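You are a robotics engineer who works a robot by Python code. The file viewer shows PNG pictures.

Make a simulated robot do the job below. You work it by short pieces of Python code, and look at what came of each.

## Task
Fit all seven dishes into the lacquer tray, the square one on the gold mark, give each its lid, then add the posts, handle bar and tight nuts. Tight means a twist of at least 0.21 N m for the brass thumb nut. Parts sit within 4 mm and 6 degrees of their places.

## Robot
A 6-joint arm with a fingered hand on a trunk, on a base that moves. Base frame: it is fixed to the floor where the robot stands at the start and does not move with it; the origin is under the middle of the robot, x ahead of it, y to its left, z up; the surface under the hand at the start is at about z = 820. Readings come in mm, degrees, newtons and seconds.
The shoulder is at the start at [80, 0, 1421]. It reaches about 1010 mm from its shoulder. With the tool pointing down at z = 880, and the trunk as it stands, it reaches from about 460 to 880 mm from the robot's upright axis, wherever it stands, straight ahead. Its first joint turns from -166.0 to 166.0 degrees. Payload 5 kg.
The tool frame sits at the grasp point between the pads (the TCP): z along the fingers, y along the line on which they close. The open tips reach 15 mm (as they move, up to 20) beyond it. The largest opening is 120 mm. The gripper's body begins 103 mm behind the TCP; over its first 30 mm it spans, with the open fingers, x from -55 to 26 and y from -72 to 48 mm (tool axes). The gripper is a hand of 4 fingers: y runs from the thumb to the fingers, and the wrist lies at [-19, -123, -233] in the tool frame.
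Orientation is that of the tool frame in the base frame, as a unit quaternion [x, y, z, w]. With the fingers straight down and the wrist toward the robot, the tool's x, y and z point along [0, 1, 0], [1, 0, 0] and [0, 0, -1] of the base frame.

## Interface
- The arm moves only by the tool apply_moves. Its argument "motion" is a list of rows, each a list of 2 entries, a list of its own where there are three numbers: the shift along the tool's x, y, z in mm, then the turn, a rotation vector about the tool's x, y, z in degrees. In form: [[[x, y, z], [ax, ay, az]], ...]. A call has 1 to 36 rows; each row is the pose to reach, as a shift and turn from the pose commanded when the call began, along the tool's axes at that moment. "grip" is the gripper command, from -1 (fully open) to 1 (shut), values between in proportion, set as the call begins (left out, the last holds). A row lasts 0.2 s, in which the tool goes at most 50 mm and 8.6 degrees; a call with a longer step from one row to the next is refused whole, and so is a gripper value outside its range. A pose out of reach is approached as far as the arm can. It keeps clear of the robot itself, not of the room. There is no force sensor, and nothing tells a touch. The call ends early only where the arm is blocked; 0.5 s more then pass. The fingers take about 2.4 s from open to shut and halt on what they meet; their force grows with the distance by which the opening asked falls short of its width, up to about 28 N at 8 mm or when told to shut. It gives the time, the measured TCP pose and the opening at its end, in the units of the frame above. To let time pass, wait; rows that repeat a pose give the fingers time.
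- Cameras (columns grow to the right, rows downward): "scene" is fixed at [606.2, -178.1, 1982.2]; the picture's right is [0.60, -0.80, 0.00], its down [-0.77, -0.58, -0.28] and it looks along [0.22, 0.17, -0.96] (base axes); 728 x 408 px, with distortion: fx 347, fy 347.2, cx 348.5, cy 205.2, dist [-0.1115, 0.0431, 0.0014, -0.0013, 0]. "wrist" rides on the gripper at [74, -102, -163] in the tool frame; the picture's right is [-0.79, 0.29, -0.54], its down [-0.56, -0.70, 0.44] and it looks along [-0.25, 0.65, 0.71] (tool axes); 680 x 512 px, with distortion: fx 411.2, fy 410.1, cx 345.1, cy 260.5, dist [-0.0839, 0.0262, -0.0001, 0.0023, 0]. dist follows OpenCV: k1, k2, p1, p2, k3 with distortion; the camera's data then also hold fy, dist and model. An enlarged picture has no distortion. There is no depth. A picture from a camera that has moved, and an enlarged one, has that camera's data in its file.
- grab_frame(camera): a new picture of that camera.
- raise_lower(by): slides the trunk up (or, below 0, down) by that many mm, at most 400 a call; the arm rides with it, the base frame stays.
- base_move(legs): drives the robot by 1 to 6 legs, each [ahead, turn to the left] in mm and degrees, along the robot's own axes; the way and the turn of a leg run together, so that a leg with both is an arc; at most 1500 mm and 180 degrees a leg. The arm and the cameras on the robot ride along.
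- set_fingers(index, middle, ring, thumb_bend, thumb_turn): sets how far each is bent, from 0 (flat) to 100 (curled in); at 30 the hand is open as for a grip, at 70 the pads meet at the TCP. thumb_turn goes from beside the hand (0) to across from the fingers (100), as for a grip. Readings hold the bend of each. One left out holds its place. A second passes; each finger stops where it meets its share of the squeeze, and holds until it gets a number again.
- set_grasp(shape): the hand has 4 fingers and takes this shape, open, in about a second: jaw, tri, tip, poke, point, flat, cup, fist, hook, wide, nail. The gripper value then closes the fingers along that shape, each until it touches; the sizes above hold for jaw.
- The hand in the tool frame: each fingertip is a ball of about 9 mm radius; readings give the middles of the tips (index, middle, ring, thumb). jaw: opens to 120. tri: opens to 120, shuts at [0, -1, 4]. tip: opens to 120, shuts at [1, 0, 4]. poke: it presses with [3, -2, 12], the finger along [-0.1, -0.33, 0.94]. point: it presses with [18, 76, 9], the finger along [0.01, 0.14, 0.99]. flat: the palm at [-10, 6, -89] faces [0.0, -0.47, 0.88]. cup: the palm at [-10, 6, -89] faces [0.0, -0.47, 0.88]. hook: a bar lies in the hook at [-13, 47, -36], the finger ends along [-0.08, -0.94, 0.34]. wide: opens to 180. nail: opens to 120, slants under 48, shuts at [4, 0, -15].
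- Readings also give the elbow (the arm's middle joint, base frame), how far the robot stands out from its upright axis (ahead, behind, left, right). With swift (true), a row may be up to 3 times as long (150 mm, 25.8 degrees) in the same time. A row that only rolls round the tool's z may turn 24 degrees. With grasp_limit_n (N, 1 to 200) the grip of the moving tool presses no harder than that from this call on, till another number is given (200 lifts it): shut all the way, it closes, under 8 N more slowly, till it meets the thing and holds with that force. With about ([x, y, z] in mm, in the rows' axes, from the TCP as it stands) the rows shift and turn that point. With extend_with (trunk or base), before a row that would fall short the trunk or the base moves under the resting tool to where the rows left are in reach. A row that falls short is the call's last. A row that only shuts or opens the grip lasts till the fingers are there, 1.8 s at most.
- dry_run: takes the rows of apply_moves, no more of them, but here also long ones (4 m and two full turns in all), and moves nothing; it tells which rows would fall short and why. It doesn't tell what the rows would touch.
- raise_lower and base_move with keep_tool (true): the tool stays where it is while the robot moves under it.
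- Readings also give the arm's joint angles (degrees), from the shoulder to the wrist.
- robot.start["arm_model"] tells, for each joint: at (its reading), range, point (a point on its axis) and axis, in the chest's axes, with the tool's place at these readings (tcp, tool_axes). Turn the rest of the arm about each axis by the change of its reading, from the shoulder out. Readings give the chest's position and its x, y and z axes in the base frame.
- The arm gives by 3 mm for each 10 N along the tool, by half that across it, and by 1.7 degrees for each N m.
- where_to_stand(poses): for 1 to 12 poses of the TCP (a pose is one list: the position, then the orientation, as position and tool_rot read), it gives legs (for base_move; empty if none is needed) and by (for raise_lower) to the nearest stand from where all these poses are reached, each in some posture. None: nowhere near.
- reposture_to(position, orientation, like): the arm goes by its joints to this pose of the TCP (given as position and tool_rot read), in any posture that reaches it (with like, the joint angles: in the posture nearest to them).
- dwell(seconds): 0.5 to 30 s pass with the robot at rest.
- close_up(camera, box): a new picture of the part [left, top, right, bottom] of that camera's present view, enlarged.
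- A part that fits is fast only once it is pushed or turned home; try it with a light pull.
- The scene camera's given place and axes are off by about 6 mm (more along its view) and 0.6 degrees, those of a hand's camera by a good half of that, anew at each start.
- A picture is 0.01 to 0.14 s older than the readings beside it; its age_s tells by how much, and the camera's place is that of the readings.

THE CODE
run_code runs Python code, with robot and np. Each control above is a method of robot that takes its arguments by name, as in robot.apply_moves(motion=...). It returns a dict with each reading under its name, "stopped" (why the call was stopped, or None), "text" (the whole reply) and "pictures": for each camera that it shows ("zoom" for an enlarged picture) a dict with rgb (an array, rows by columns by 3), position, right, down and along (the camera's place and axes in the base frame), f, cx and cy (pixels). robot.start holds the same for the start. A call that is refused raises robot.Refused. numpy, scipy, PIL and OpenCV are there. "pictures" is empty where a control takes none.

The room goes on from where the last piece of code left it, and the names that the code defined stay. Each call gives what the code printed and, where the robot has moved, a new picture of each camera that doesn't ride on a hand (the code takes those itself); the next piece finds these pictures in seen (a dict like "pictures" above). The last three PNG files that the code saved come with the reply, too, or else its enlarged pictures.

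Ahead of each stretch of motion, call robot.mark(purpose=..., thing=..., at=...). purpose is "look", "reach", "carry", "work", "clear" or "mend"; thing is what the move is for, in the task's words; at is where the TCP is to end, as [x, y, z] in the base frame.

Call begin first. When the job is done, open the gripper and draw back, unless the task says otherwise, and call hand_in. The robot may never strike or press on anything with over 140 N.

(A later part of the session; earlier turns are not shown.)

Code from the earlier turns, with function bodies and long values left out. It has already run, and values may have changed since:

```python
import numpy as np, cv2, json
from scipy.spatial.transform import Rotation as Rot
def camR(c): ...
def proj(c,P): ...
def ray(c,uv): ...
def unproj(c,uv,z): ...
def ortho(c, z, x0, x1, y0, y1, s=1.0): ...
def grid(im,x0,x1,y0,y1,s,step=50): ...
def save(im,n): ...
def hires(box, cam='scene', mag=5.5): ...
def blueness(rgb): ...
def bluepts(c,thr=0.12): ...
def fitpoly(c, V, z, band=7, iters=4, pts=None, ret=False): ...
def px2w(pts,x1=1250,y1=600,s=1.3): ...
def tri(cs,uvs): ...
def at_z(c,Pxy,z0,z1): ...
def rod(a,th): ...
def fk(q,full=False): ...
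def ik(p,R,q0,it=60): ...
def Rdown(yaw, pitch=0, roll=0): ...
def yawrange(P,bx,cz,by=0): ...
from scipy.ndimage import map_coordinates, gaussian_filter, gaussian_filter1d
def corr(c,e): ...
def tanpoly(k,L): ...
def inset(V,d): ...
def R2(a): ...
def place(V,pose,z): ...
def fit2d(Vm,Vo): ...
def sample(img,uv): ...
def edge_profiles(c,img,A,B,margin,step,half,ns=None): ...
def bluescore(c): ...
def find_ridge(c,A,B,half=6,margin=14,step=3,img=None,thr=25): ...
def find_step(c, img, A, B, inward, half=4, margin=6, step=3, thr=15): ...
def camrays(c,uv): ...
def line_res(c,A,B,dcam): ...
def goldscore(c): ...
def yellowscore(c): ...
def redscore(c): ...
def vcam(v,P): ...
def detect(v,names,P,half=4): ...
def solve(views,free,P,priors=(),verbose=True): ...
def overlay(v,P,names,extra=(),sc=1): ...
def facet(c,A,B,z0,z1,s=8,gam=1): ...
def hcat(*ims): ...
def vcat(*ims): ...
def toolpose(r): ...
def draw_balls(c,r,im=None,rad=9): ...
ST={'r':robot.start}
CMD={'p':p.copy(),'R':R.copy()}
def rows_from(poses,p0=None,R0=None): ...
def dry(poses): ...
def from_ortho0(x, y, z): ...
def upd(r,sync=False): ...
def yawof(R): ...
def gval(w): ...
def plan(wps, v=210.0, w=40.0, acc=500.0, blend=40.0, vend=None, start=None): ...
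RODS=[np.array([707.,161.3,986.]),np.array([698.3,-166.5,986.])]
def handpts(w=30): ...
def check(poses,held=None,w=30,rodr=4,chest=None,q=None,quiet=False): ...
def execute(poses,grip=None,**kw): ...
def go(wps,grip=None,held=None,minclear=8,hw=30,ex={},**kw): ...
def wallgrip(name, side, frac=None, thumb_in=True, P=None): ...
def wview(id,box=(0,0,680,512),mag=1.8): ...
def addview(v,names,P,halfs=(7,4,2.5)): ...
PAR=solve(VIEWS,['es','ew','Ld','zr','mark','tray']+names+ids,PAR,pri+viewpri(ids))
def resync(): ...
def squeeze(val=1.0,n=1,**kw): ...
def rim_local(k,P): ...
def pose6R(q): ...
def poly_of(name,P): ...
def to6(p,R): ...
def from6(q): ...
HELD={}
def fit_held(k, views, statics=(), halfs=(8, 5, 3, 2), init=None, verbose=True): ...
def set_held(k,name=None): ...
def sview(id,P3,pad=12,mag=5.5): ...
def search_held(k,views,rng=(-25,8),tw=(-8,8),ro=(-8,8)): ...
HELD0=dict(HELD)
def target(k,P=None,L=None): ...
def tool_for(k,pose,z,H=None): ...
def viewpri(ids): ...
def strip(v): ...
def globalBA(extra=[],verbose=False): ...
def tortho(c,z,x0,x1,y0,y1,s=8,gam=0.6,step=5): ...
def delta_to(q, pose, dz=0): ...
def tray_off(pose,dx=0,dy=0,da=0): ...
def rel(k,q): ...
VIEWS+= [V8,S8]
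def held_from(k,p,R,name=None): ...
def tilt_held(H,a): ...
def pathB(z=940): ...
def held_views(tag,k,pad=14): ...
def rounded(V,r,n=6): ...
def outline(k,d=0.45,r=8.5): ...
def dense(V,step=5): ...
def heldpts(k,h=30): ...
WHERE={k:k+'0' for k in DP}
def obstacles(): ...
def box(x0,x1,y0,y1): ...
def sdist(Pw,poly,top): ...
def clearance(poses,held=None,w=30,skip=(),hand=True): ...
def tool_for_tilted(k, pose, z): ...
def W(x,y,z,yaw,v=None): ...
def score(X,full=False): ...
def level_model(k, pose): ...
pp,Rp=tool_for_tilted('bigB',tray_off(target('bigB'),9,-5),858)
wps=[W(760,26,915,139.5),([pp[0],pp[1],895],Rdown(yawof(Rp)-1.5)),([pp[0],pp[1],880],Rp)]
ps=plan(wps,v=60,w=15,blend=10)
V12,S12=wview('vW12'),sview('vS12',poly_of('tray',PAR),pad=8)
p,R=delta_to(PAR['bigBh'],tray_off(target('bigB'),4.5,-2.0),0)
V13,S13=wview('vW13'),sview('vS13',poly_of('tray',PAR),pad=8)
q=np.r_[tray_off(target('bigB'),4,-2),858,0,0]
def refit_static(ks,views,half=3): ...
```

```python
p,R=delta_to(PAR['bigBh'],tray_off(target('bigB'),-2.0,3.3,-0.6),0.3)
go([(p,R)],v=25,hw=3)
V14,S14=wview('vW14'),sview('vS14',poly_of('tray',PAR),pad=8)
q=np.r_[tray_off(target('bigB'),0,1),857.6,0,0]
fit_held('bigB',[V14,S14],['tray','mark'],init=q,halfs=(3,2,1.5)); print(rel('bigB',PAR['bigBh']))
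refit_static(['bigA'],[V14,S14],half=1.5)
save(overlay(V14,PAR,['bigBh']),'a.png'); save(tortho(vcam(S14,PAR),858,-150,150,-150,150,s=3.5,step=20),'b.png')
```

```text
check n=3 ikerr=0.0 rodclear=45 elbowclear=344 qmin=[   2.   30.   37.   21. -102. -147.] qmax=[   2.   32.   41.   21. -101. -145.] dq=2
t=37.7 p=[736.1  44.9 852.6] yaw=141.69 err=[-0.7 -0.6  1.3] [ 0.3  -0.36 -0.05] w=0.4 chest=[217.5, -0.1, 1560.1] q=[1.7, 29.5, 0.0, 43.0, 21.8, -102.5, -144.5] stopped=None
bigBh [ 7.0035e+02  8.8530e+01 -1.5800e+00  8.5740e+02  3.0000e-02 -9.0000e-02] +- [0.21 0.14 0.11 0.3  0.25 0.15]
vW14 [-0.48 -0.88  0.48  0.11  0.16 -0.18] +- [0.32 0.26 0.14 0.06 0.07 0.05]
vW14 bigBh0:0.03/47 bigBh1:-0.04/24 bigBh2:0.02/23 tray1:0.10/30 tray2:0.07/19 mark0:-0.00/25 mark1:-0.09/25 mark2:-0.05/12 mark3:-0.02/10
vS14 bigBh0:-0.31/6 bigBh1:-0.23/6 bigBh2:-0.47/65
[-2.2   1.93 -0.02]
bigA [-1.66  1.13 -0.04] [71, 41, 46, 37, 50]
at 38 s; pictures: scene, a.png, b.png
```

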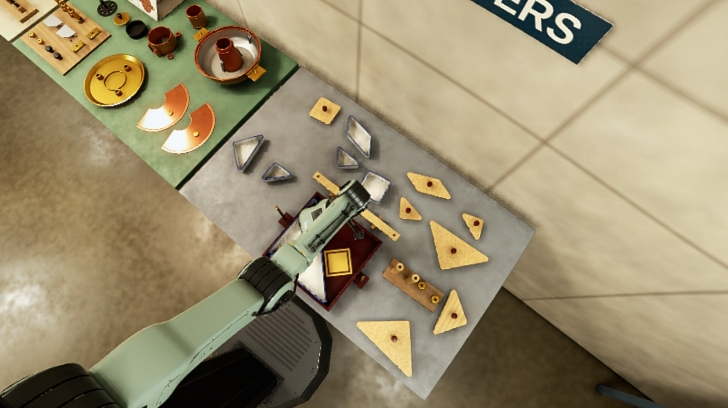

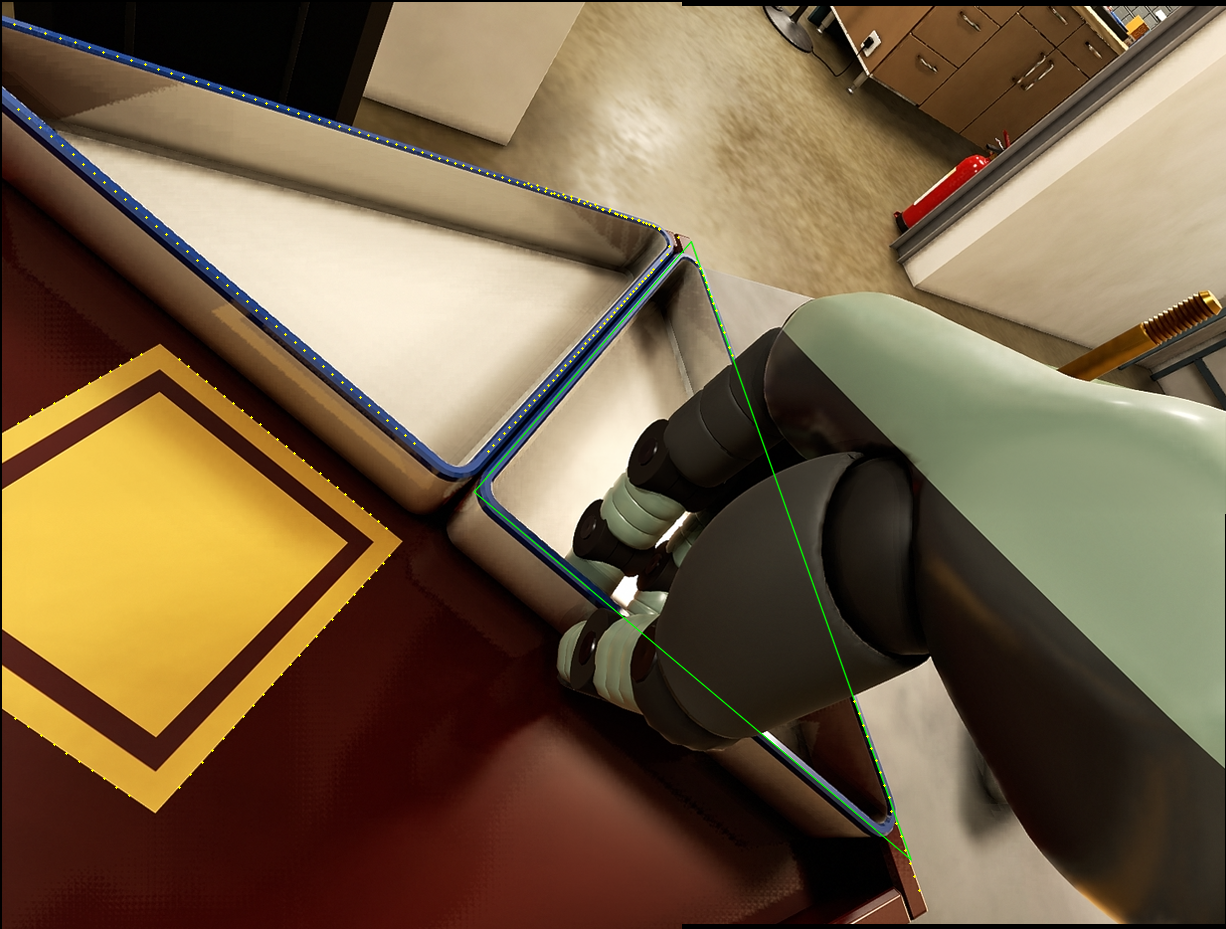

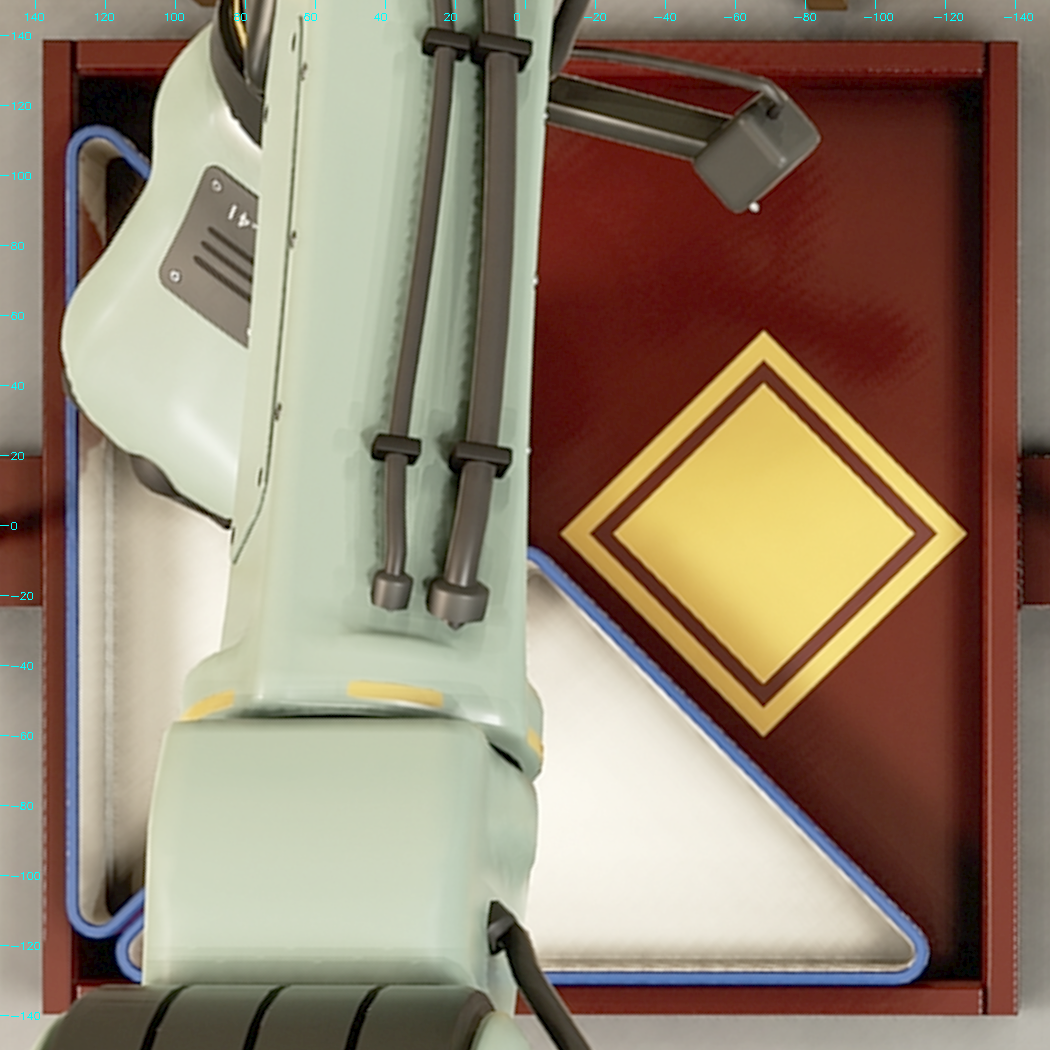

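```python
p,R=delta_to(PAR['bigBh'],tray_off(target('bigB'),-0.8,1.3,0),0)
go([(p,R)],v=25,hw=3)
robot.mark(purpose='clear',thing='large triangular dish (far)',at=[740.,45.,905.])
squeeze(gval(26))
resync()
go([(CMD['p']+[0,0,55],CMD['R'])],v=120)
PAR['bigB1']=tray_off(target('bigB'),-1,1.4); WHERE['bigB']='bigB1'
V15,S15=wview('vW15'),sview('vS15',poly_of('tray',PAR),pad=8)
refit_static(['bigA','bigB'],[V15,S15],half=1.2)
GR={'med':(2,False),'smA':(1,True),'sq':(3,True),'smB':(1,True),'par':(2,True)}
def pickplace(k,side,ti,z=838.5):
    g,yw=wallgrip(k+'0',side,thumb_in=ti); pg=np.r_[g,z]; Rg=Rdown(yw)
    pp,Rp=tool_for(k,target(k),PAR['zr'][0]+12,held_from(k,pg,Rg)); return pg,Rg,pp,Rp
for k,(s_,ti) in GR.items():
    pg,Rg,pp,Rp=pickplace(k,s_,ti); print(k,pg.round(),round(yawof(Rg)),pp.round(),round(yawof(Rp)))
def ikq(P_,R_,bx,cz):
    p=np.array(P_)-[bx,0,cz]; az=np.degrees(np.arctan2(p[1],p[0]-80)); y=yawof(R_)
    q,e=ik(p,Rdown(az+(y-az)*.5),[-az,25,80,0,-70,0],100); q,e=ik(p,R_,q,100); return q,e
def okq(P_,R_,bx,cz):
    q,e=ikq(P_,R_,bx,cz); return e<.5 and q[2]>22 and q[4]>-113 and q[1]>-15
for bx in (217,250,280,310,340):
  for cz in (1250,1300,1350,1400,1450,1500):
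    s=''
    for k,(s_,ti) in GR.items():
        pg,Rg,pp,Rp=pickplace(k,s_,ti)
        s+=' '+k+':'+''.join('Y' if okq(P_,R_,bx,cz) else '-' for P_,R_ in((pg,Rg),(pg+[0,0,70],Rg),(pp+[0,0,55],Rp),(pp,Rp)))
    print(bx,cz,s)
```

```text
check n=1 ikerr=0.0 rodclear=46 elbowclear=344 qmin=[   2.   30.   41.   21. -102. -145.] qmax=[   2.   30.   41.   21. -102. -145.] dq=0
t=38.2 p=[736.8  43.1 852.4] yaw=141.80 err=[-1.4 -1.7  1.1] [ 0.15 -0.31  0.03] w=0.4 chest=[216.9, -0.3, 1560.6] q=[1.8, 30.0, 0.0, 42.0, 21.7, -102.2, -144.8] stopped=None
t=39.9 p=[736.4  46.2 852.7] yaw=141.80 err=[-1.8  1.4  1.4] [ 0.2  -0.16  0.03] w=27.4 chest=[216.8, 0.2, 1560.6] q=[1.8, 30.0, 0.0, 41.9, 21.8, -102.2, -144.8] stopped=None
[[8.1, 25.3, 5.4], [-14.7, 22.5, 3.9], [-35.7, 22.3, 0.1], [-0.7, -24.4, 4.5]] [59.0, 62.0, 61.0, 61.0, 100.0]
check n=4 ikerr=0.0 rodclear=42 elbowclear=327 qmin=[   2.   26.   46.   22. -114. -144.] qmax=[   2.   29.   58.   23. -105. -140.] dq=6
t=41.2 p=[738.2  45.5 905.3] yaw=141.70 err=[ 1.8 -0.7 -2.4] [-0.2   0.16 -0.1 ] w=26.0 chest=[217.2, 0.1, 1560.5] q=[1.5, 26.2, 0.0, 57.9, 23.1, -113.4, -139.6] stopped=None
bigA [-1.61  1.17 -0.07] [72, 43, 50, 39, 50]
bigB [-1.18  1.31 -0.03] [50, 26, 25, 5, 45]
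med [818. 412. 838.] 98 [765. -68. 850.] -47
smA [841. 295. 838.] 0 [653. -87. 850.] 43
sq [1020.   -2.  838.] 8 [730. -35. 850.] 43
smB [1019.  132.  838.] -5 [763.  -2. 850.] -2
par [1133.  142.  838.] -14 [829.  29. 850.] -2
217 1250  med:YY-Y smA:YY-- sq:YY-- smB:YYYY par:-YYY
217 1300  med:YYYY smA:YY-- sq:YY-Y smB:YYYY par:-YYY
217 1350  med:YYYY smA:YY-Y sq:YYYY smB:YYYY par:--YY
217 1400  med:YYYY smA:YYYY sq:YYYY smB:YYYY par:--YY
217 1450  med:YYYY smA:YYYY sq:YYYY smB:YYYY par:--YY
217 1500  med:-YYY smA:YYYY sq:YYYY smB:YYYY par:--YY
250 1250  med:YY-Y smA:YY-- sq:YY-- smB:YY-Y par:YYYY
250 1300  med:YYYY smA:YY-- sq:YY-Y smB:YYYY par:YYYY
250 1350  med:YYYY smA:YY-Y sq:YYYY smB:YYYY par:-YYY
250 1400  med:YYYY smA:YYYY sq:YYYY smB:YYYY par:-YYY
250 1450  med:YYYY smA:YYYY sq:YYYY smB:YYYY par:--YY
250 1500  med:YYYY smA:YYYY sq:YYYY smB:YYYY par:--YY
280 1250  med:YY-Y smA:YY-- sq:YY-- smB:YY-Y par:YYYY
280 1300  med:YYYY smA:YY-- sq:YY-Y smB:YYYY par:YYYY
280 1350  med:YYYY smA:YY-Y sq:YYYY smB:YYYY par:YYYY
280 1400  med:YYYY smA:YYYY sq:YYYY smB:YYYY par:YYYY
280 1450  med:YYYY smA:YYYY sq:YYYY smB:YYYY par:-YYY
280 1500  med:YYYY smA:YYYY sq:YYYY smB:YYYY par:--YY
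310 1250  med:YY-Y smA:YY-- sq:YY-- smB:YY-Y par:YY-Y
310 1300  med:YYYY smA:YY-- sq:YY-Y smB:YYYY par:YYYY
310 1350  med:YYYY smA:YY-Y sq:YYYY smB:YYYY par:YYYY
310 1400  med:YYYY smA:YY-Y sq:YYYY smB:YYY- par:YYYY
310 1450  med:YYYY smA:YYY- sq:YYYY smB:YY-- par:YYYY
310 1500  med:YYYY smA:YY-- sq:YYYY smB:YY-- par:-YYY
340 1250  med:YY-Y smA:Y--- sq:YY-- smB:YY-- par:YY-Y
340 1300  med:YY-Y smA:YY-- sq:YY-Y smB:YY-Y par:YYYY
340 1350  med:YYYY smA:YY-- sq:YY-Y smB:YYY- par:YYYY
340 1400  med:YYY- smA:YY-- sq:YYYY smB:YY-- par:YYYY
340 1450  med:YY-- smA:YY-- sq:YYY- smB:YY-- par:YYYY
340 1500  med:YY-- smA:YY-- sq:YY-- smB:YY-- par:YYYY
at 41 s; pictures: scene, 238_zoom.png, 239_zoom.png, 240_zoom.png
```

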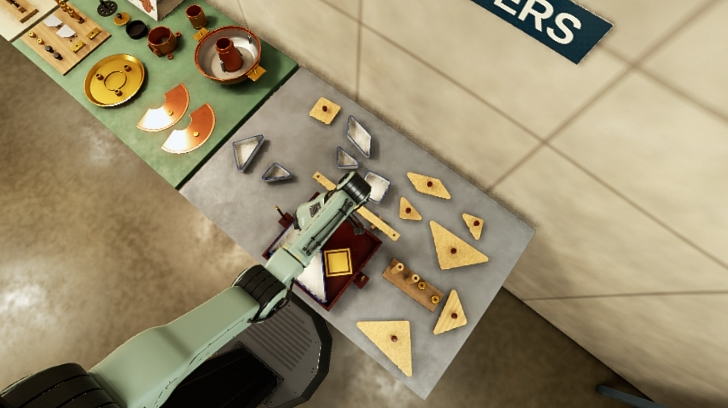

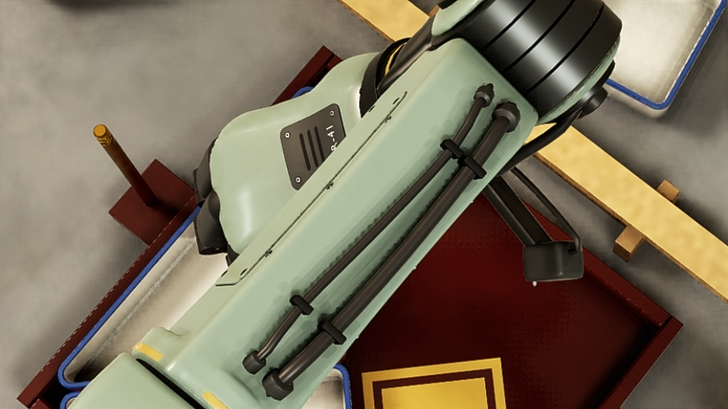

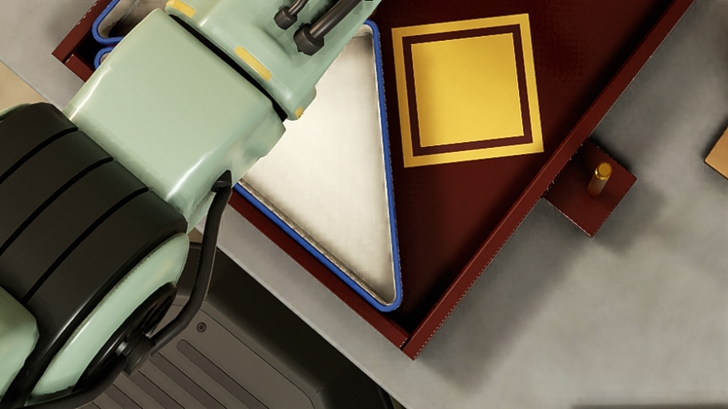

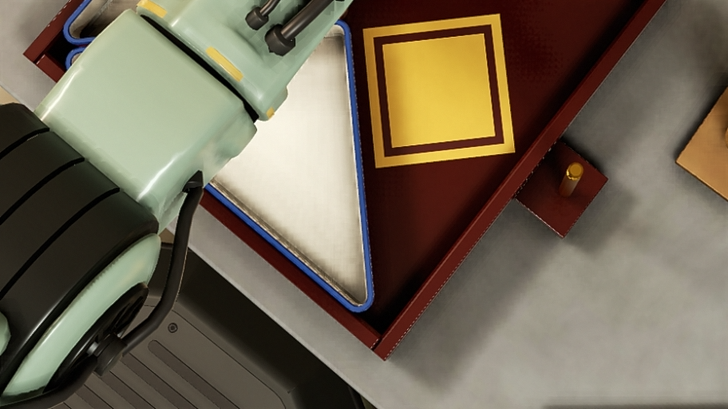

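```python
pg,Rg,pp,Rp=pickplace('med',2,False)
robot.mark(purpose='reach',thing='medium triangular dish',at=[float(v) for v in pg])
go([W(790,70,925,120),W(810,200,990,103),([pg[0]-63,pg[1],1058],Rg)],grip=gval(26))
upd(robot.base_move(legs=[[63,0]]),sync=True)
upd(robot.raise_lower(by=-160),sync=True)
V16=wview('vW16'); addview(V16,['med0','smA0'],PAR,halfs=(5,2.5))
S16=sview('vS16',poly_of('tray',PAR),pad=8)
refit_static(['bigA','bigB'],[S16],half=1.2)
save(overlay(V16,PAR,['med0']),'a.png'); save(tortho(vcam(S16,PAR),858,-150,150,-150,150,s=3.5,step=20),'b.png')
```

```text
check n=14 ikerr=0.0 rodclear=41 elbowclear=329 qmin=[ -31.   26.   56.   24. -113. -137.] qmax=[  2.  30.  77.  37. -91. -62.] dq=9
t=44.4 p=[ 758.1  411.8 1058.1] yaw=98.60 err=[ 2.8 -0.2  0.1] [-0.34 -0.03  0.17] w=26.1 chest=[217.7, 1.1, 1559.7] q=[-30.5, 30.8, 0.0, 75.9, 33.6, -90.9, -62.6] stopped=None
t=46.0 p=[ 818.7  410.3 1057.9] yaw=98.60 err=[0. 0. 0.] [0. 0. 0.] w=26.1 chest=[278.0, 0.2, 1560.1] q=[-30.4, 30.7, 0.0, 76.0, 33.8, -90.9, -62.7] stopped=None
t=48.5 p=[819.6 410.7 899.6] yaw=98.60 err=[0. 0. 0.] [0. 0. 0.] w=26.1 chest=[277.9, 1.1, 1400.8] q=[-30.4, 30.7, 0.0, 76.2, 33.8, -91.0, -62.7] stopped=None
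vW16 [-0.61 -0.91  1.96  0.07 -0.01 -0.33] [('med0', 1, 11), ('med0', 2, 27), ('smA0', 0, 6), ('smA0', 2, 13)]
bigA [-1.62  0.75 -0.12] [75, 50, 50]
bigB [-1.64  1.42 -0.03] [49, 50, 70]
at 48 s; pictures: scene, a.png, b.png
```

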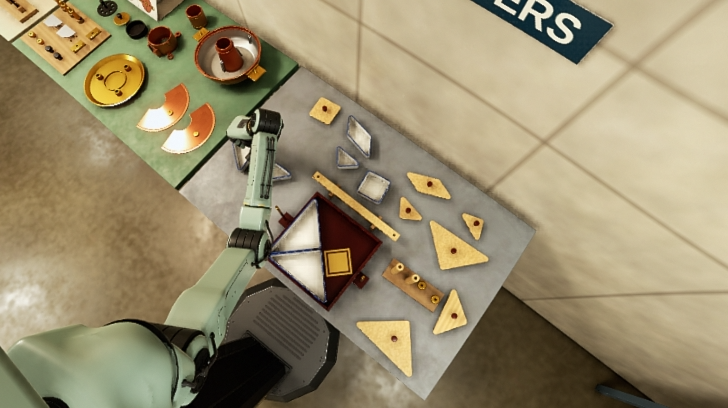

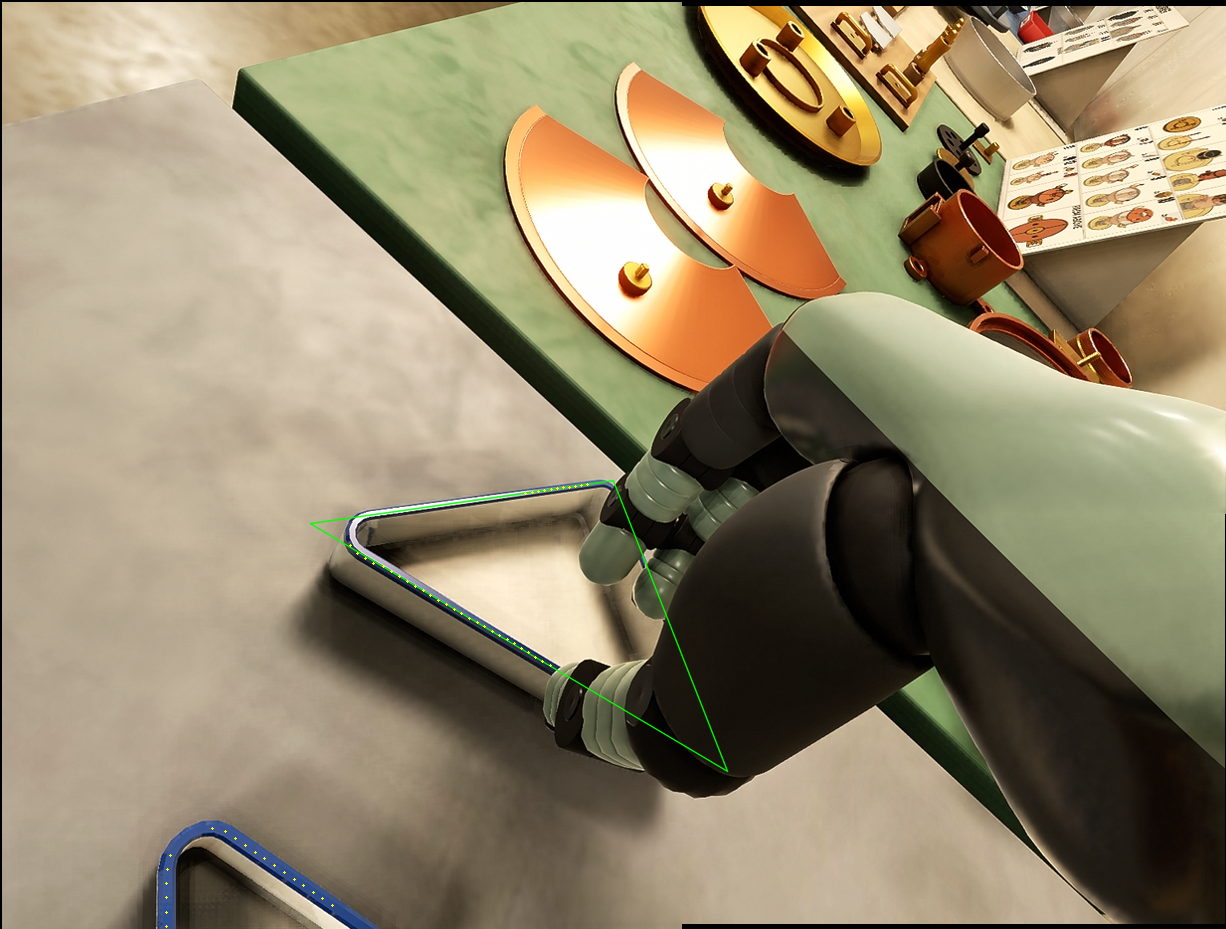

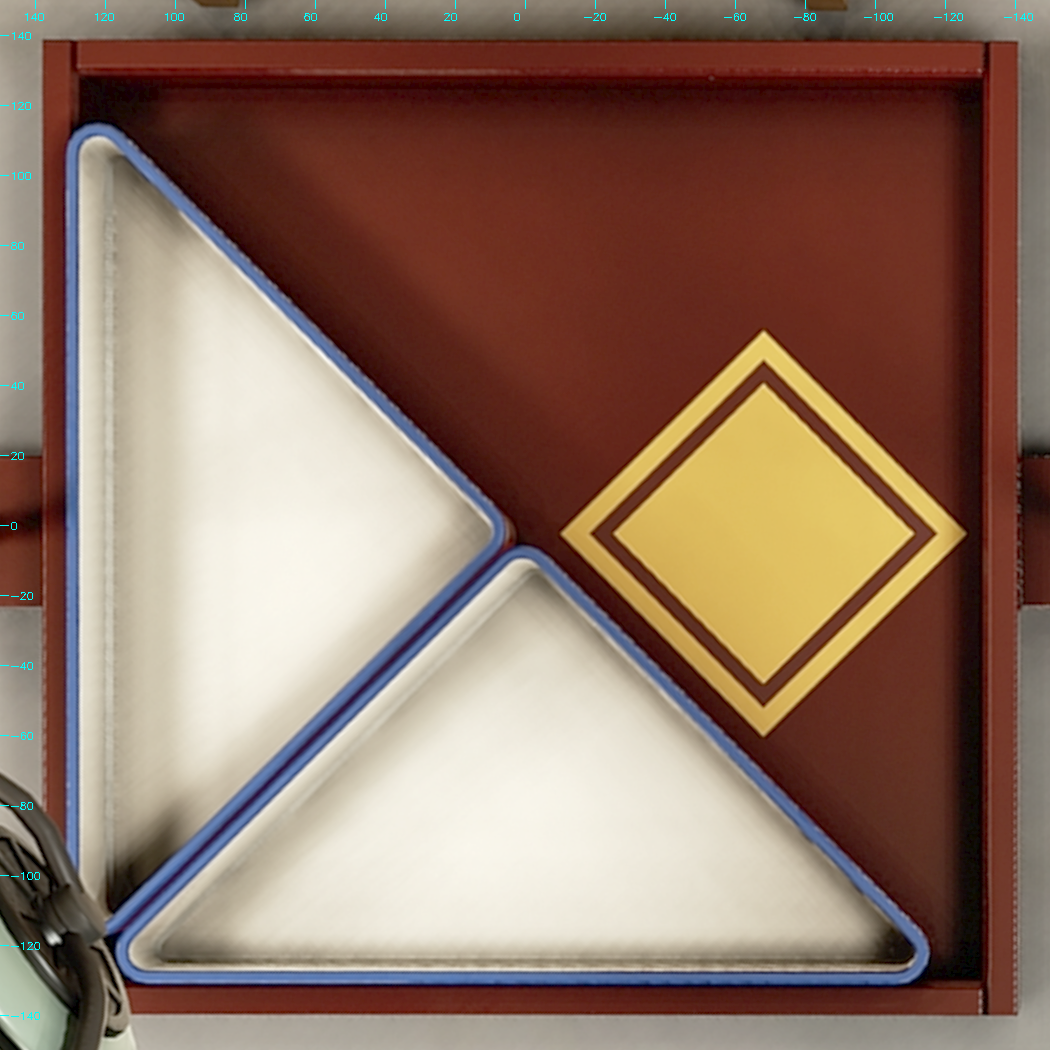

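```python
_check=check
def check(poses,held=None,w=30,rodr=4,chest=None,q=None,quiet=False):
    em,cl,qs=_check(poses,held,w,rodr,chest,q,quiet)
    r=ST['r']; ch=np.array(r['chest position'] if chest is None else chest); Rc=np.array(r['chest axes']).T; arm=1e9
    for q_ in qs:
        pts=fk(q_,True)[2]@Rc.T+ch
        A=np.r_[np.c_[np.linspace(pts[1],pts[2],12),np.full(12,65)],np.c_[np.linspace(pts[2],pts[4],16),np.r_[[68]*3,[52]*13]]]
        for rd in RODS+[np.array([785.,-235,958]),np.array([785.,-295,958])]:
            arm=min(arm,(np.hypot(np.hypot(*(A[:,:2]-rd[:2]).T),np.maximum(A[:,2]-rd[2],0))-A[:,3]-rodr).min())
    if not quiet: print('   armclear',round(arm))
    return em,min(cl,arm),qs
def pick(k,side,ti,shift=(5,1),z=838.5,lift=65,at=None):
    g,yw=wallgrip(k+'0',side,thumb_in=ti); Rg=Rdown(yw); pg=np.r_[g,z]+Rg@np.array([shift[0],shift[1],0])
    WHERE[k]=None
    resync(); go([(np.r_[pg[:2],z+25],Rg),(pg,Rg)],v=110,blend=10)
    squeeze(); set_held(k); HELD0[k]=HELD[k]
    robot.mark(purpose='carry',thing=NAMES[k],at=[float(v) for v in tool_for(k,target(k),857.7)[0]])
    go([(CMD['p']+[0,0,lift],CMD['R'])],v=100,hw=3); print(ST['r']['fingertips'])
NAMES={'med':'medium triangular dish','smA':'small triangular dish','smB':'second small triangular dish','sq':'square dish','par':'parallelogram dish'}
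pick('med',2,False)
V17,S17=held_views('17','med')
q=search_held('med',[V17,S17],rng=(-2,24),tw=(-4,14),ro=(-8,8))
fit_held('med',[V17,S17],['smA0'],init=q); print(poly_of('medh',PAR).round(1))
print(Rot.from_matrix(HELD['med'][1]@HELD0['med'][1].T).as_rotvec(degrees=True))
save(overlay(V17,PAR,['medh']),'a.png'); save(overlay(S17,PAR,['medh']),'b.png')
```

```text
check n=4 ikerr=0.0 rodclear=114 elbowclear=178 qmin=[-31.  29.  69.  34. -90. -67.] qmax=[-30.  30.  75.  34. -83. -63.] dq=3
   armclear 35
t=49.6 p=[811.6 413.9 839.6] yaw=98.60 err=[-1.6  1.7  1.1] [ 0.12 -0.11  0.17] w=26.5 chest=[278.8, -1.4, 1401.3] q=[-31.0, 28.9, 0.0, 69.2, 34.1, -83.3, -67.1] stopped=None
t=50.9 p=[812.7 415.  840.4] yaw=98.49 err=[-0.5  2.8  1.9] [ 0.35 -0.09  0.06] w=1.1 chest=[280.4, -0.2, 1401.3] q=[-31.0, 29.0, 0.0, 69.2, 34.3, -83.2, -67.1] stopped=None
[[7.7, 8.0, 5.2], [-13.5, 8.3, 5.7], [-35.4, 6.1, -0.4], [0.0, -15.4, 4.0]] [69.0, 70.0, 71.0, 67.0, 100.0]
check n=4 ikerr=0.0 rodclear=116 elbowclear=178 qmin=[-31.  29.  71.  34. -92. -66.] qmax=[-31.  30.  78.  34. -85. -61.] dq=3
   armclear 39
t=52.1 p=[812.7 413.1 903.2] yaw=98.60 err=[-0.5  0.9 -0.3] [-0.11 -0.12  0.17] w=0.1 chest=[279.9, 0.7, 1399.8] q=[-31.0, 30.1, 0.0, 77.9, 33.6, -91.6, -61.6] stopped=None
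[[5.9, 6.9, 4.6], [-15.2, 4.9, 3.8], [-36.0, 3.2, -0.7], [0.3, -10.2, 2.6]]
search (np.float32(28.399527), np.float64(20.0), np.float64(8.0), np.float64(4.0))
medh [819.55 441.46 133.77 903.8  -14.28  -1.  ] +- [0.56 0.95 0.5  1.45 0.71 0.45]
vW17 [-0.1  -1.05  0.26 -0.04 -0.01 -0.14] +- [0.46 0.47 0.55 0.11 0.11 0.11]
vW17 medh0:0.03/4 medh1:-0.01/21 medh2:0.01/25 smA00:-0.09/4 smA02:-0.03/10
vS17 medh1:-0.02/25 medh2:0.00/19
[[905.9 412.1 912.8]
 [820.9 498.1 889.4]
 [731.8 415.3 908.9]]
[13.89915864 -0.12877715  9.69686152]
at 52 s; pictures: scene, a.png, b.png
```

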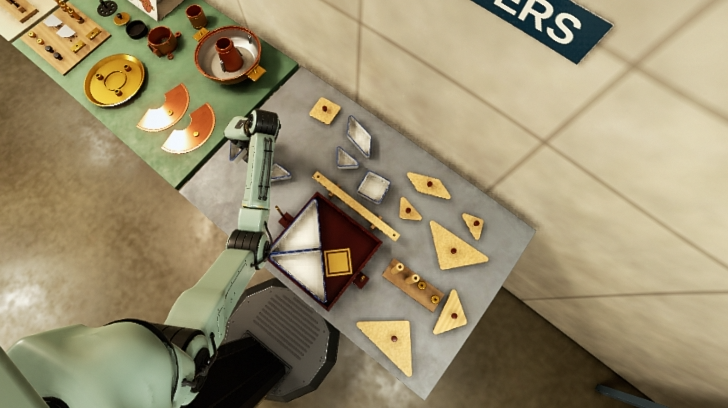

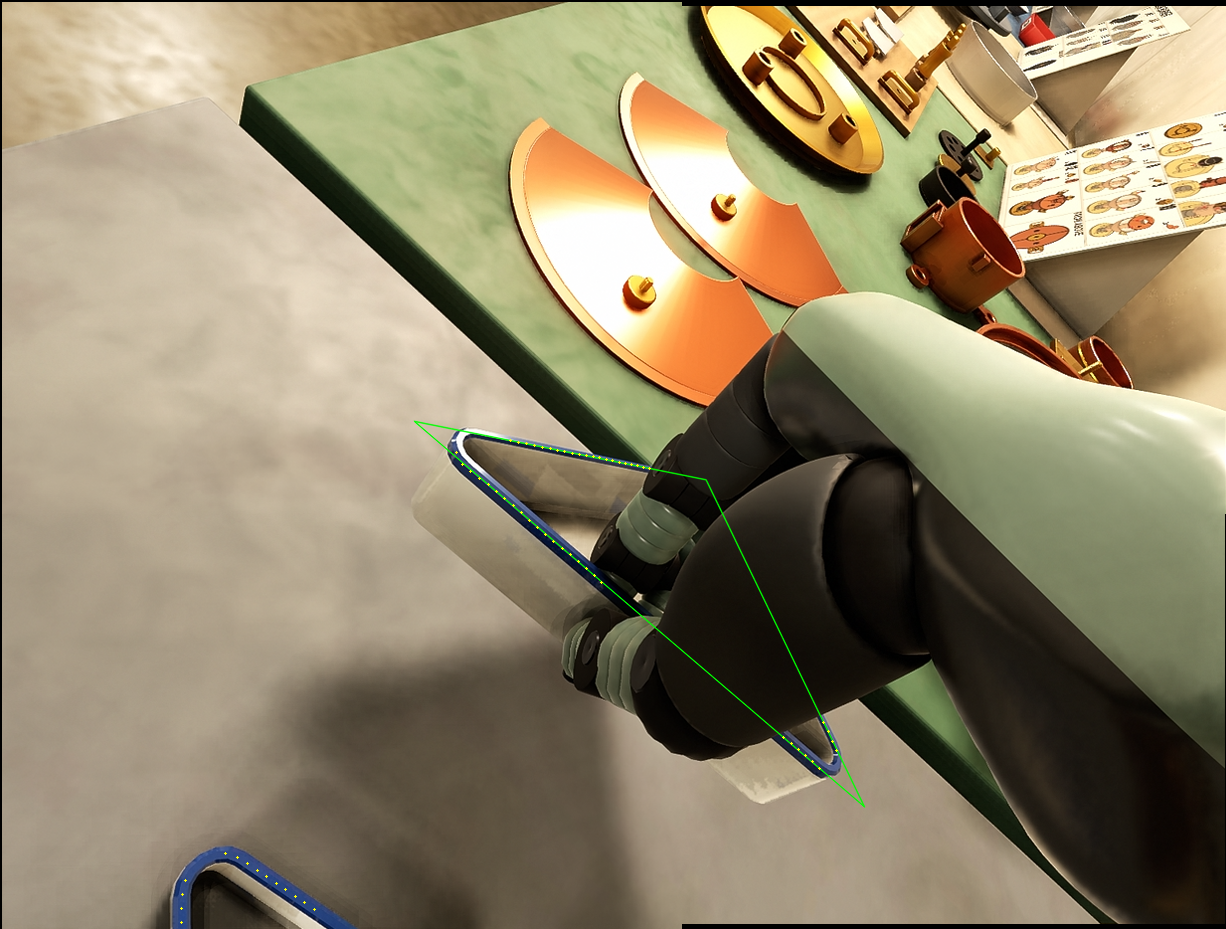

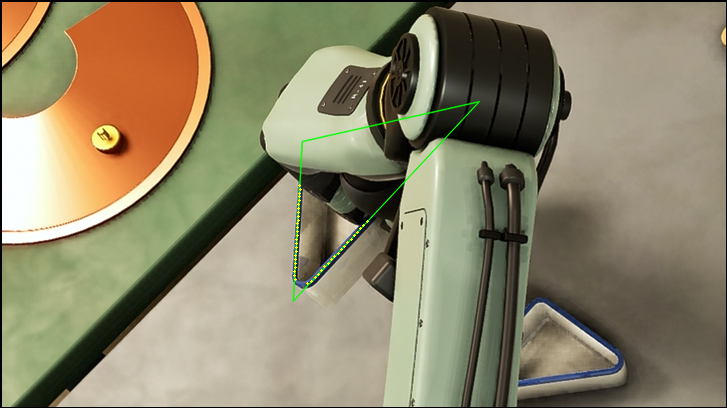

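```python
hp=heldpts('med')
pp,Rp=tool_for_tilted('med',tray_off(target('med'),-10,10),857.7); print(pp,yawof(Rp))
wps=[W(850,330,928,68),W(850,120,930,8),([pp[0]+5,pp[1]+10,925],Rp),([pp[0],pp[1],895],Rp,110),([pp[0],pp[1],pp[2]+0.5],Rp,50)]
ps=plan(wps,v=170,acc=400,blend=25); check(ps,hp,w=3); print(clearance([P_ for P_ in ps if P_[0][2]>872],hp,w=3)); print([clearance([P_],level_model('med',P_),w=3,skip=('floor',)) for P_ in ps[-4:]])
```

```text
[761.18789386 -55.33171723 850.11966362] -36.7457866508896
check n=24 ikerr=0.0 rodclear=42 elbowclear=132 qmin=[-30. -11.  80. -22. -94. -59.] qmax=[ -0.  29. 131.  33. -82.  35.] dq=6
   armclear 56
{'bar': (30.1, 15), 'wall': (14.9, 20), 'floor': (10.0, 20)}
[{'wall': (14.9, 0)}, {'wall': (13.0, 0), 'bar': (39.6, 0)}, {'wall': (12.8, 0), 'bar': (38.5, 0)}, {'wall': (11.7, 0), 'bar': (38.1, 0)}]
at 52 s; pictures: none, as the robot has not moved
```

```python
go(wps,held=hp,hw=3,v=170,acc=400,blend=25)
def look(tag): return wview('vW'+tag),sview('vS'+tag,poly_of('tray',PAR),pad=6)
def placed(): return [n for n in WHERE.values() if n and n[-1]=='1']
def search_flat(k,views,c0,z,r=8,ra=6):
    ims=[(vcam(v,PAR),gaussian_filter((bluescore(v['c'])>20).astype(np.float32),2.5)) for v in views]
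    V=rim_local(k,PAR)[:,:2]; Pp=np.concatenate([np.linspace(V[i],V[(i+1)%len(V)],20)[2:-2] for i in range(len(V))]); best=(-1,)
    for a in np.arange(-ra,ra+.1,1):
        for dx in np.arange(-r,r+.1,1.5):
            for dy in np.arange(-r,r+.1,1.5):
                q=np.array(c0)+[dx,dy,a]; Wp=place(Pp,q,z); sc=sum(np.nansum(sample(im,proj(c,Wp))) for c,im in ims)
                if sc>best[0]: best=(sc,q)
    return np.r_[best[1],z,0,0]
V18,S18=look('18')
q=search_flat('med',[V18,S18],tray_off(target('med'),-10,10),857.7)
fit_held('med',[V18,S18],['tray','mark']+placed(),init=q,halfs=(3,2)); print(rel('med',PAR['medh']))
save(overlay(V18,PAR,['medh']),'a.png'); save(tortho(vcam(S18,PAR),858,-150,150,-150,150,s=3,step=20),'b.png')
```

```text
check n=24 ikerr=0.0 rodclear=42 elbowclear=132 qmin=[-30. -11.  80. -22. -94. -59.] qmax=[ -0.  29. 131.  33. -82.  35.] dq=6
   armclear 56
t=57.2 p=[762.4 -55.6 852.6] yaw=-36.51 err=[ 1.2 -0.3  2. ] [-0.2  -0.36  0.23] w=0.1 chest=[278.7, 0.3, 1401.3] q=[-0.6, -10.8, 0.0, 122.5, -21.8, -81.2, 34.6] stopped=None
medh [ 7.7756e+02 -7.6090e+01  5.4200e+00  8.5775e+02  4.4000e-01  5.7000e-01] +- [0.15 0.13 0.11 0.42 0.49 0.43]
vW18 [-0.67 -1.18  0.37 -0.04 -0.03 -0.14] +- [0.37 0.34 0.18 0.08 0.1  0.06]
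vW18 medh1:0.09/26 medh2:0.06/28 tray0:-0.03/35 tray3:0.09/7 mark0:-0.19/20 mark2:-0.17/11 mark3:-0.01/7 bigB11:-0.02/31
vS18 medh0:-0.08/30 medh1:-0.13/22 medh2:-0.12/20
[-7.26 12.96  6.99]
at 57 s; pictures: scene, a.png, b.png
```

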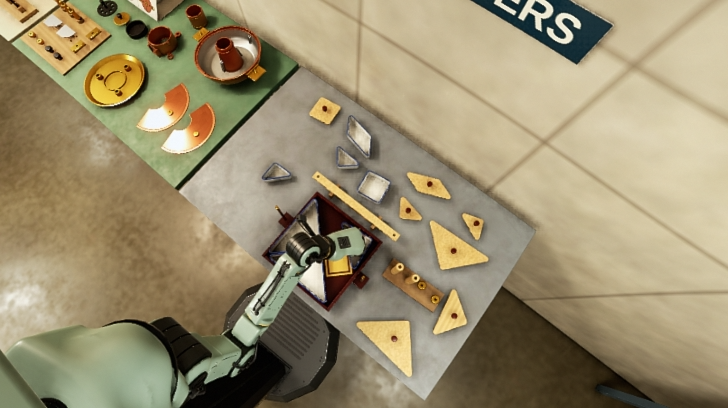

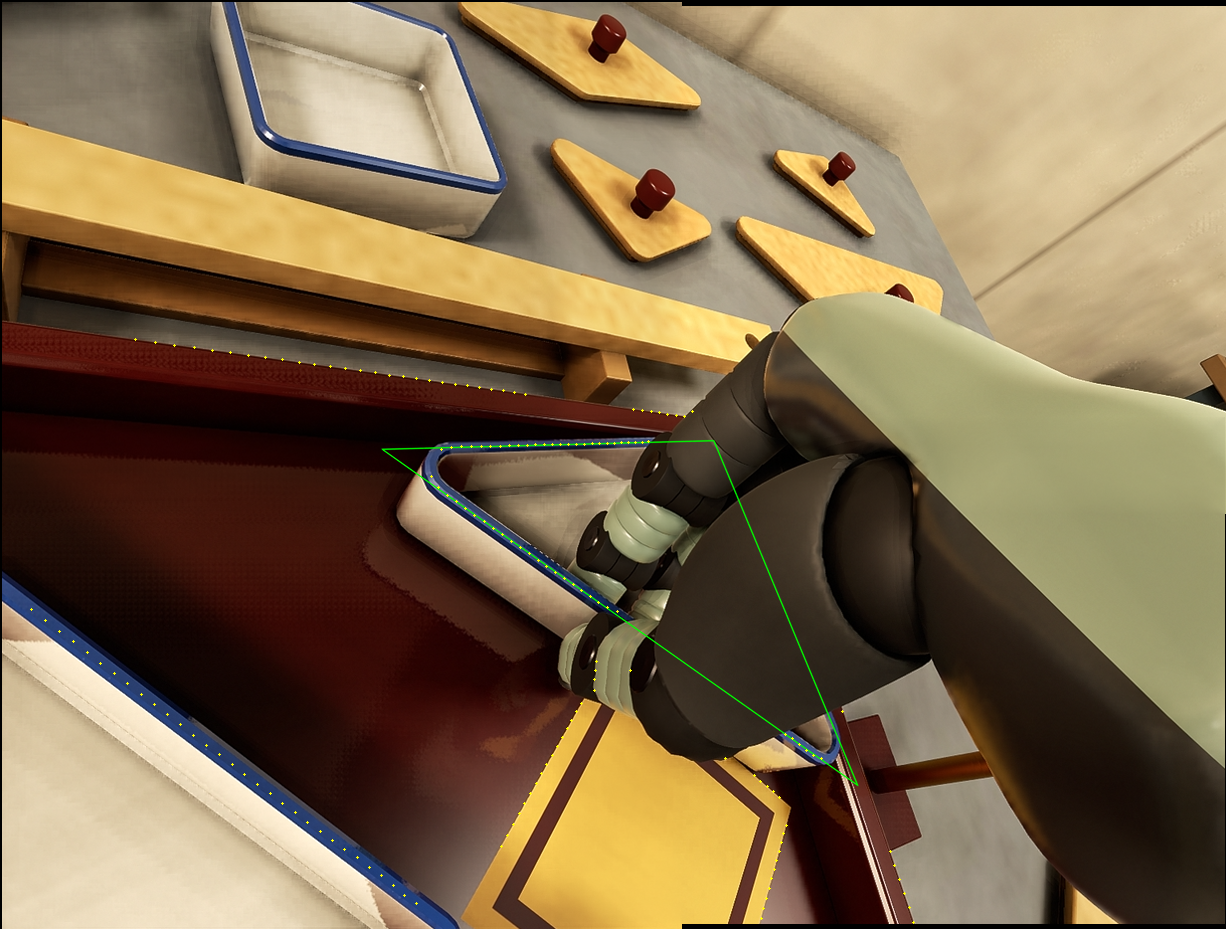

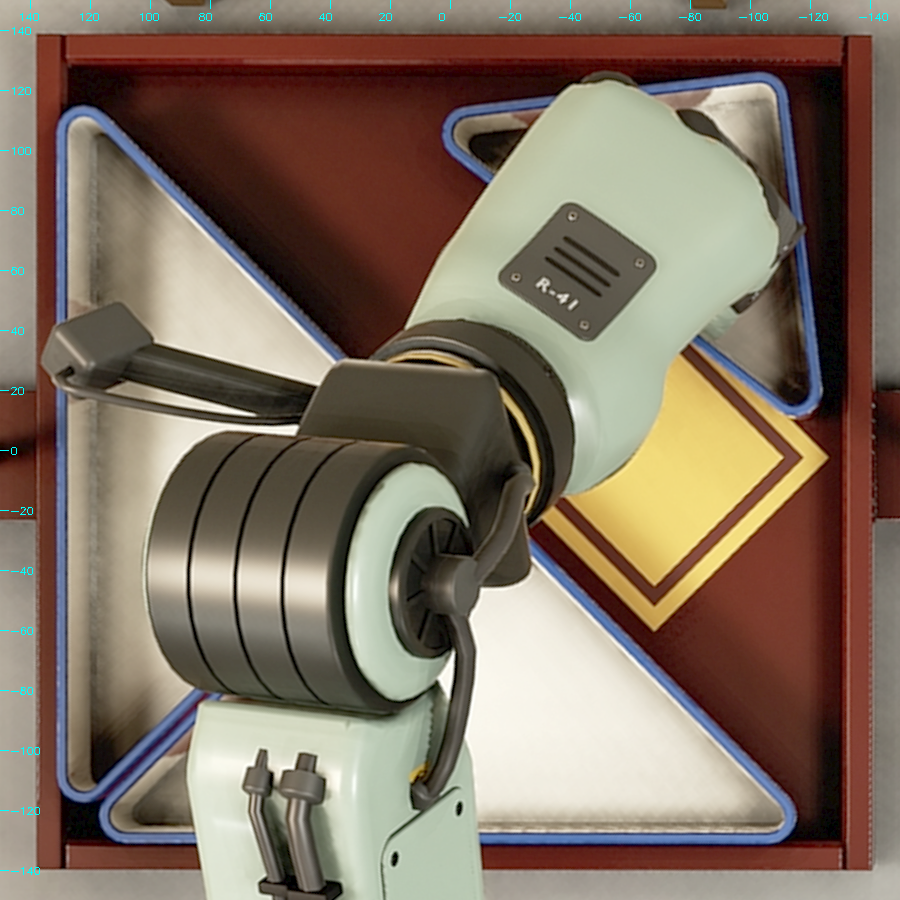

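```python
p,R=delta_to(PAR['medh'],tray_off(target('med'),2.3,-2.3,0),0.5)
go([(p,R)],v=35,w=12,hw=3)
V19,S19=look('19')
q=search_flat('med',[V19,S19],tray_off(target('med'),0,0),857.7,r=4.5,ra=4)
fit_held('med',[V19,S19],['tray','mark']+placed(),init=q,halfs=(3,2)); print(rel('med',PAR['medh']))
save(tortho(vcam(S19,PAR),858,-150,150,-150,150,s=3,step=20),'b.png')
```

```text
check n=3 ikerr=0.0 rodclear=59 elbowclear=190 qmin=[ -0. -10. 120. -25. -84.  37.] qmax=[ -0.  -8. 122. -23. -82.  40.] dq=2
   armclear 135
t=58.3 p=[771.8 -66.8 851.2] yaw=-43.69 err=[-1.2  2.2  0.1] [-0.17 -0.2   0.04] w=0.1 chest=[276.8, 1.5, 1399.9] q=[-0.5, -8.0, 0.0, 120.0, -25.0, -84.1, 40.6] stopped=None
medh [ 7.8436e+02 -9.0630e+01 -1.5500e+00  8.5816e+02 -1.1000e-01  4.7000e-01] +- [0.15 0.12 0.11 0.43 0.52 0.42]
vW19 [ 1.94  0.08  0.84  0.03 -0.21 -0.11] +- [0.37 0.33 0.18 0.09 0.1  0.06]
vW19 medh1:0.04/26 medh2:0.03/28 tray0:-0.06/45 tray3:0.16/5 mark0:0.01/14 mark2:-0.13/7 mark3:0.01/20 bigB11:-0.04/7
vS19 medh0:-0.01/31 medh1:-0.05/21 medh2:-0.07/21
[-0.06 -1.4   0.01]
at 58 s; pictures: scene, b.png
```

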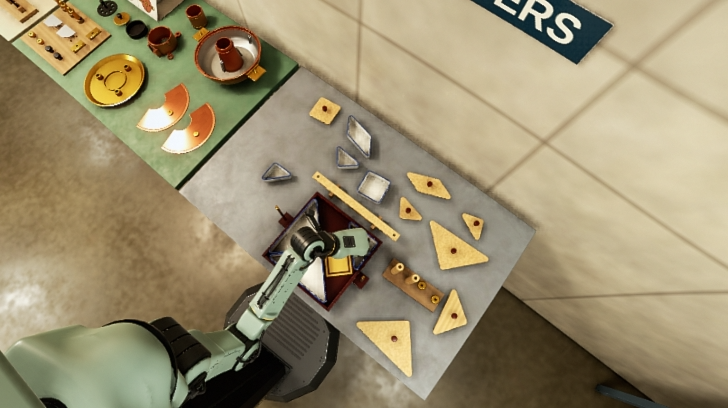

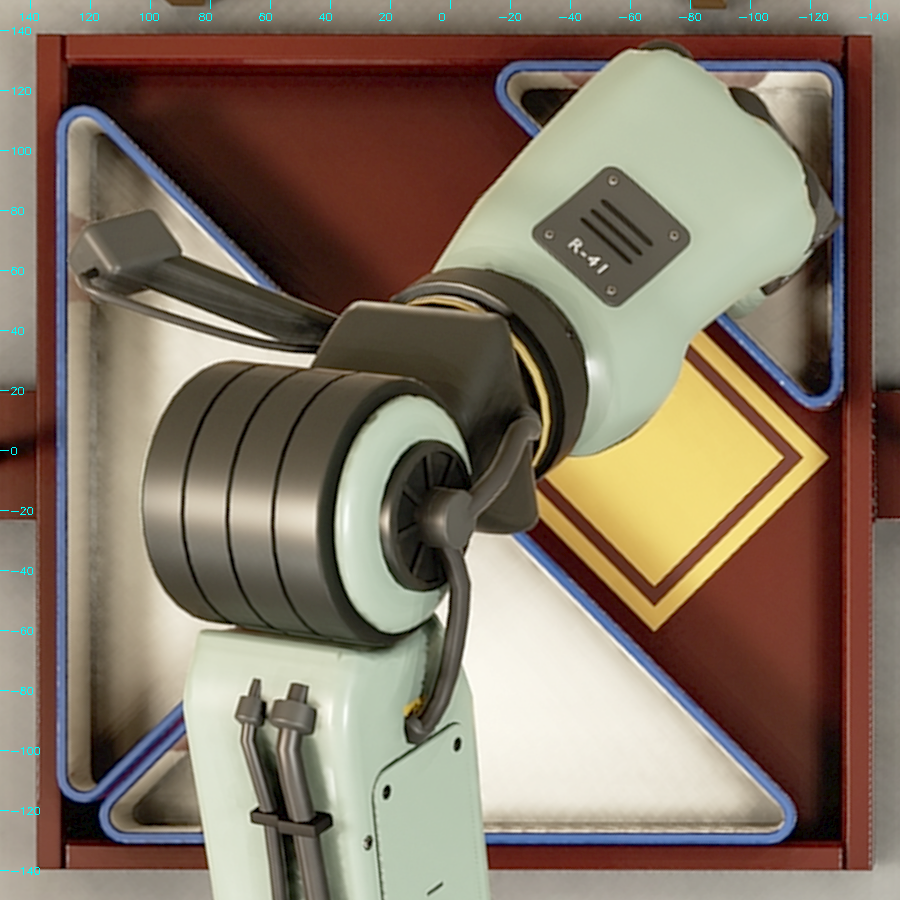

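```python
p,R=delta_to(PAR['medh'],tray_off(target('med'),2.0,-1.2,0),0)
go([(p,R)],v=25,hw=3)
def release(k,w=24):
    robot.mark(purpose='clear',thing=NAMES[k],at=[float(v) for v in CMD['p']+[0,0,55]])
    squeeze(gval(w)); resync()
    PAR[k+'1']=PAR[k+'h'][:3].copy(); WHERE[k]=k+'1'
release('med')
pg,Rg,pp,Rp=pickplace('smA',1,True)
robot.mark(purpose='reach',thing=NAMES['smA'],at=[float(v) for v in pg])
p0=CMD['p']
wps=[(p0+[0,0,55],CMD['R']),W(865,40,915,-25),W(900,200,915,0),([pg[0]+8,pg[1],890],Rg)]
ps=plan(wps,blend=25); check(ps); print(clearance(ps[2:],w=26))
```

```text
check n=1 ikerr=0.0 rodclear=61 elbowclear=187 qmin=[ -0.  -7. 120. -25. -84.  40.] qmax=[ -0.  -7. 120. -25. -84.  40.] dq=0
   armclear 134
t=58.9 p=[773.4 -67.4 851.5] yaw=-43.74 err=[-1.6  1.5  0.4] [-0.17 -0.2   0.01] w=0.1 chest=[276.7, 1.5, 1399.9] q=[-0.6, -7.8, 0.0, 119.9, -25.0, -84.2, 40.7] stopped=None
t=60.6 p=[774.8 -68.1 851.7] yaw=-43.84 err=[-0.2  0.8  0.6] [-0.24 -0.6  -0.1 ] w=31.5 chest=[278.6, 0.4, 1400.1] q=[-0.6, -7.9, 0.0, 119.9, -25.3, -83.9, 40.9] stopped=None
[[9.4, 27.2, 5.5], [-13.9, 24.6, 5.3], [-34.6, 20.2, 0.0], [0.8, -21.5, 3.2]] [58.0, 59.0, 63.0, 61.0, 100.0]
check n=13 ikerr=0.0 rodclear=61 elbowclear=133 qmin=[-37.  -7. 101. -25. -93.  22.] qmax=[ -1.  14. 126. -15. -84.  40.] dq=5
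   armclear 64
{'med1': (32.6, 0), 'bar': (37.2, 8), 'smA0': (25.8, 10)}
at 61 s; pictures: scene
```

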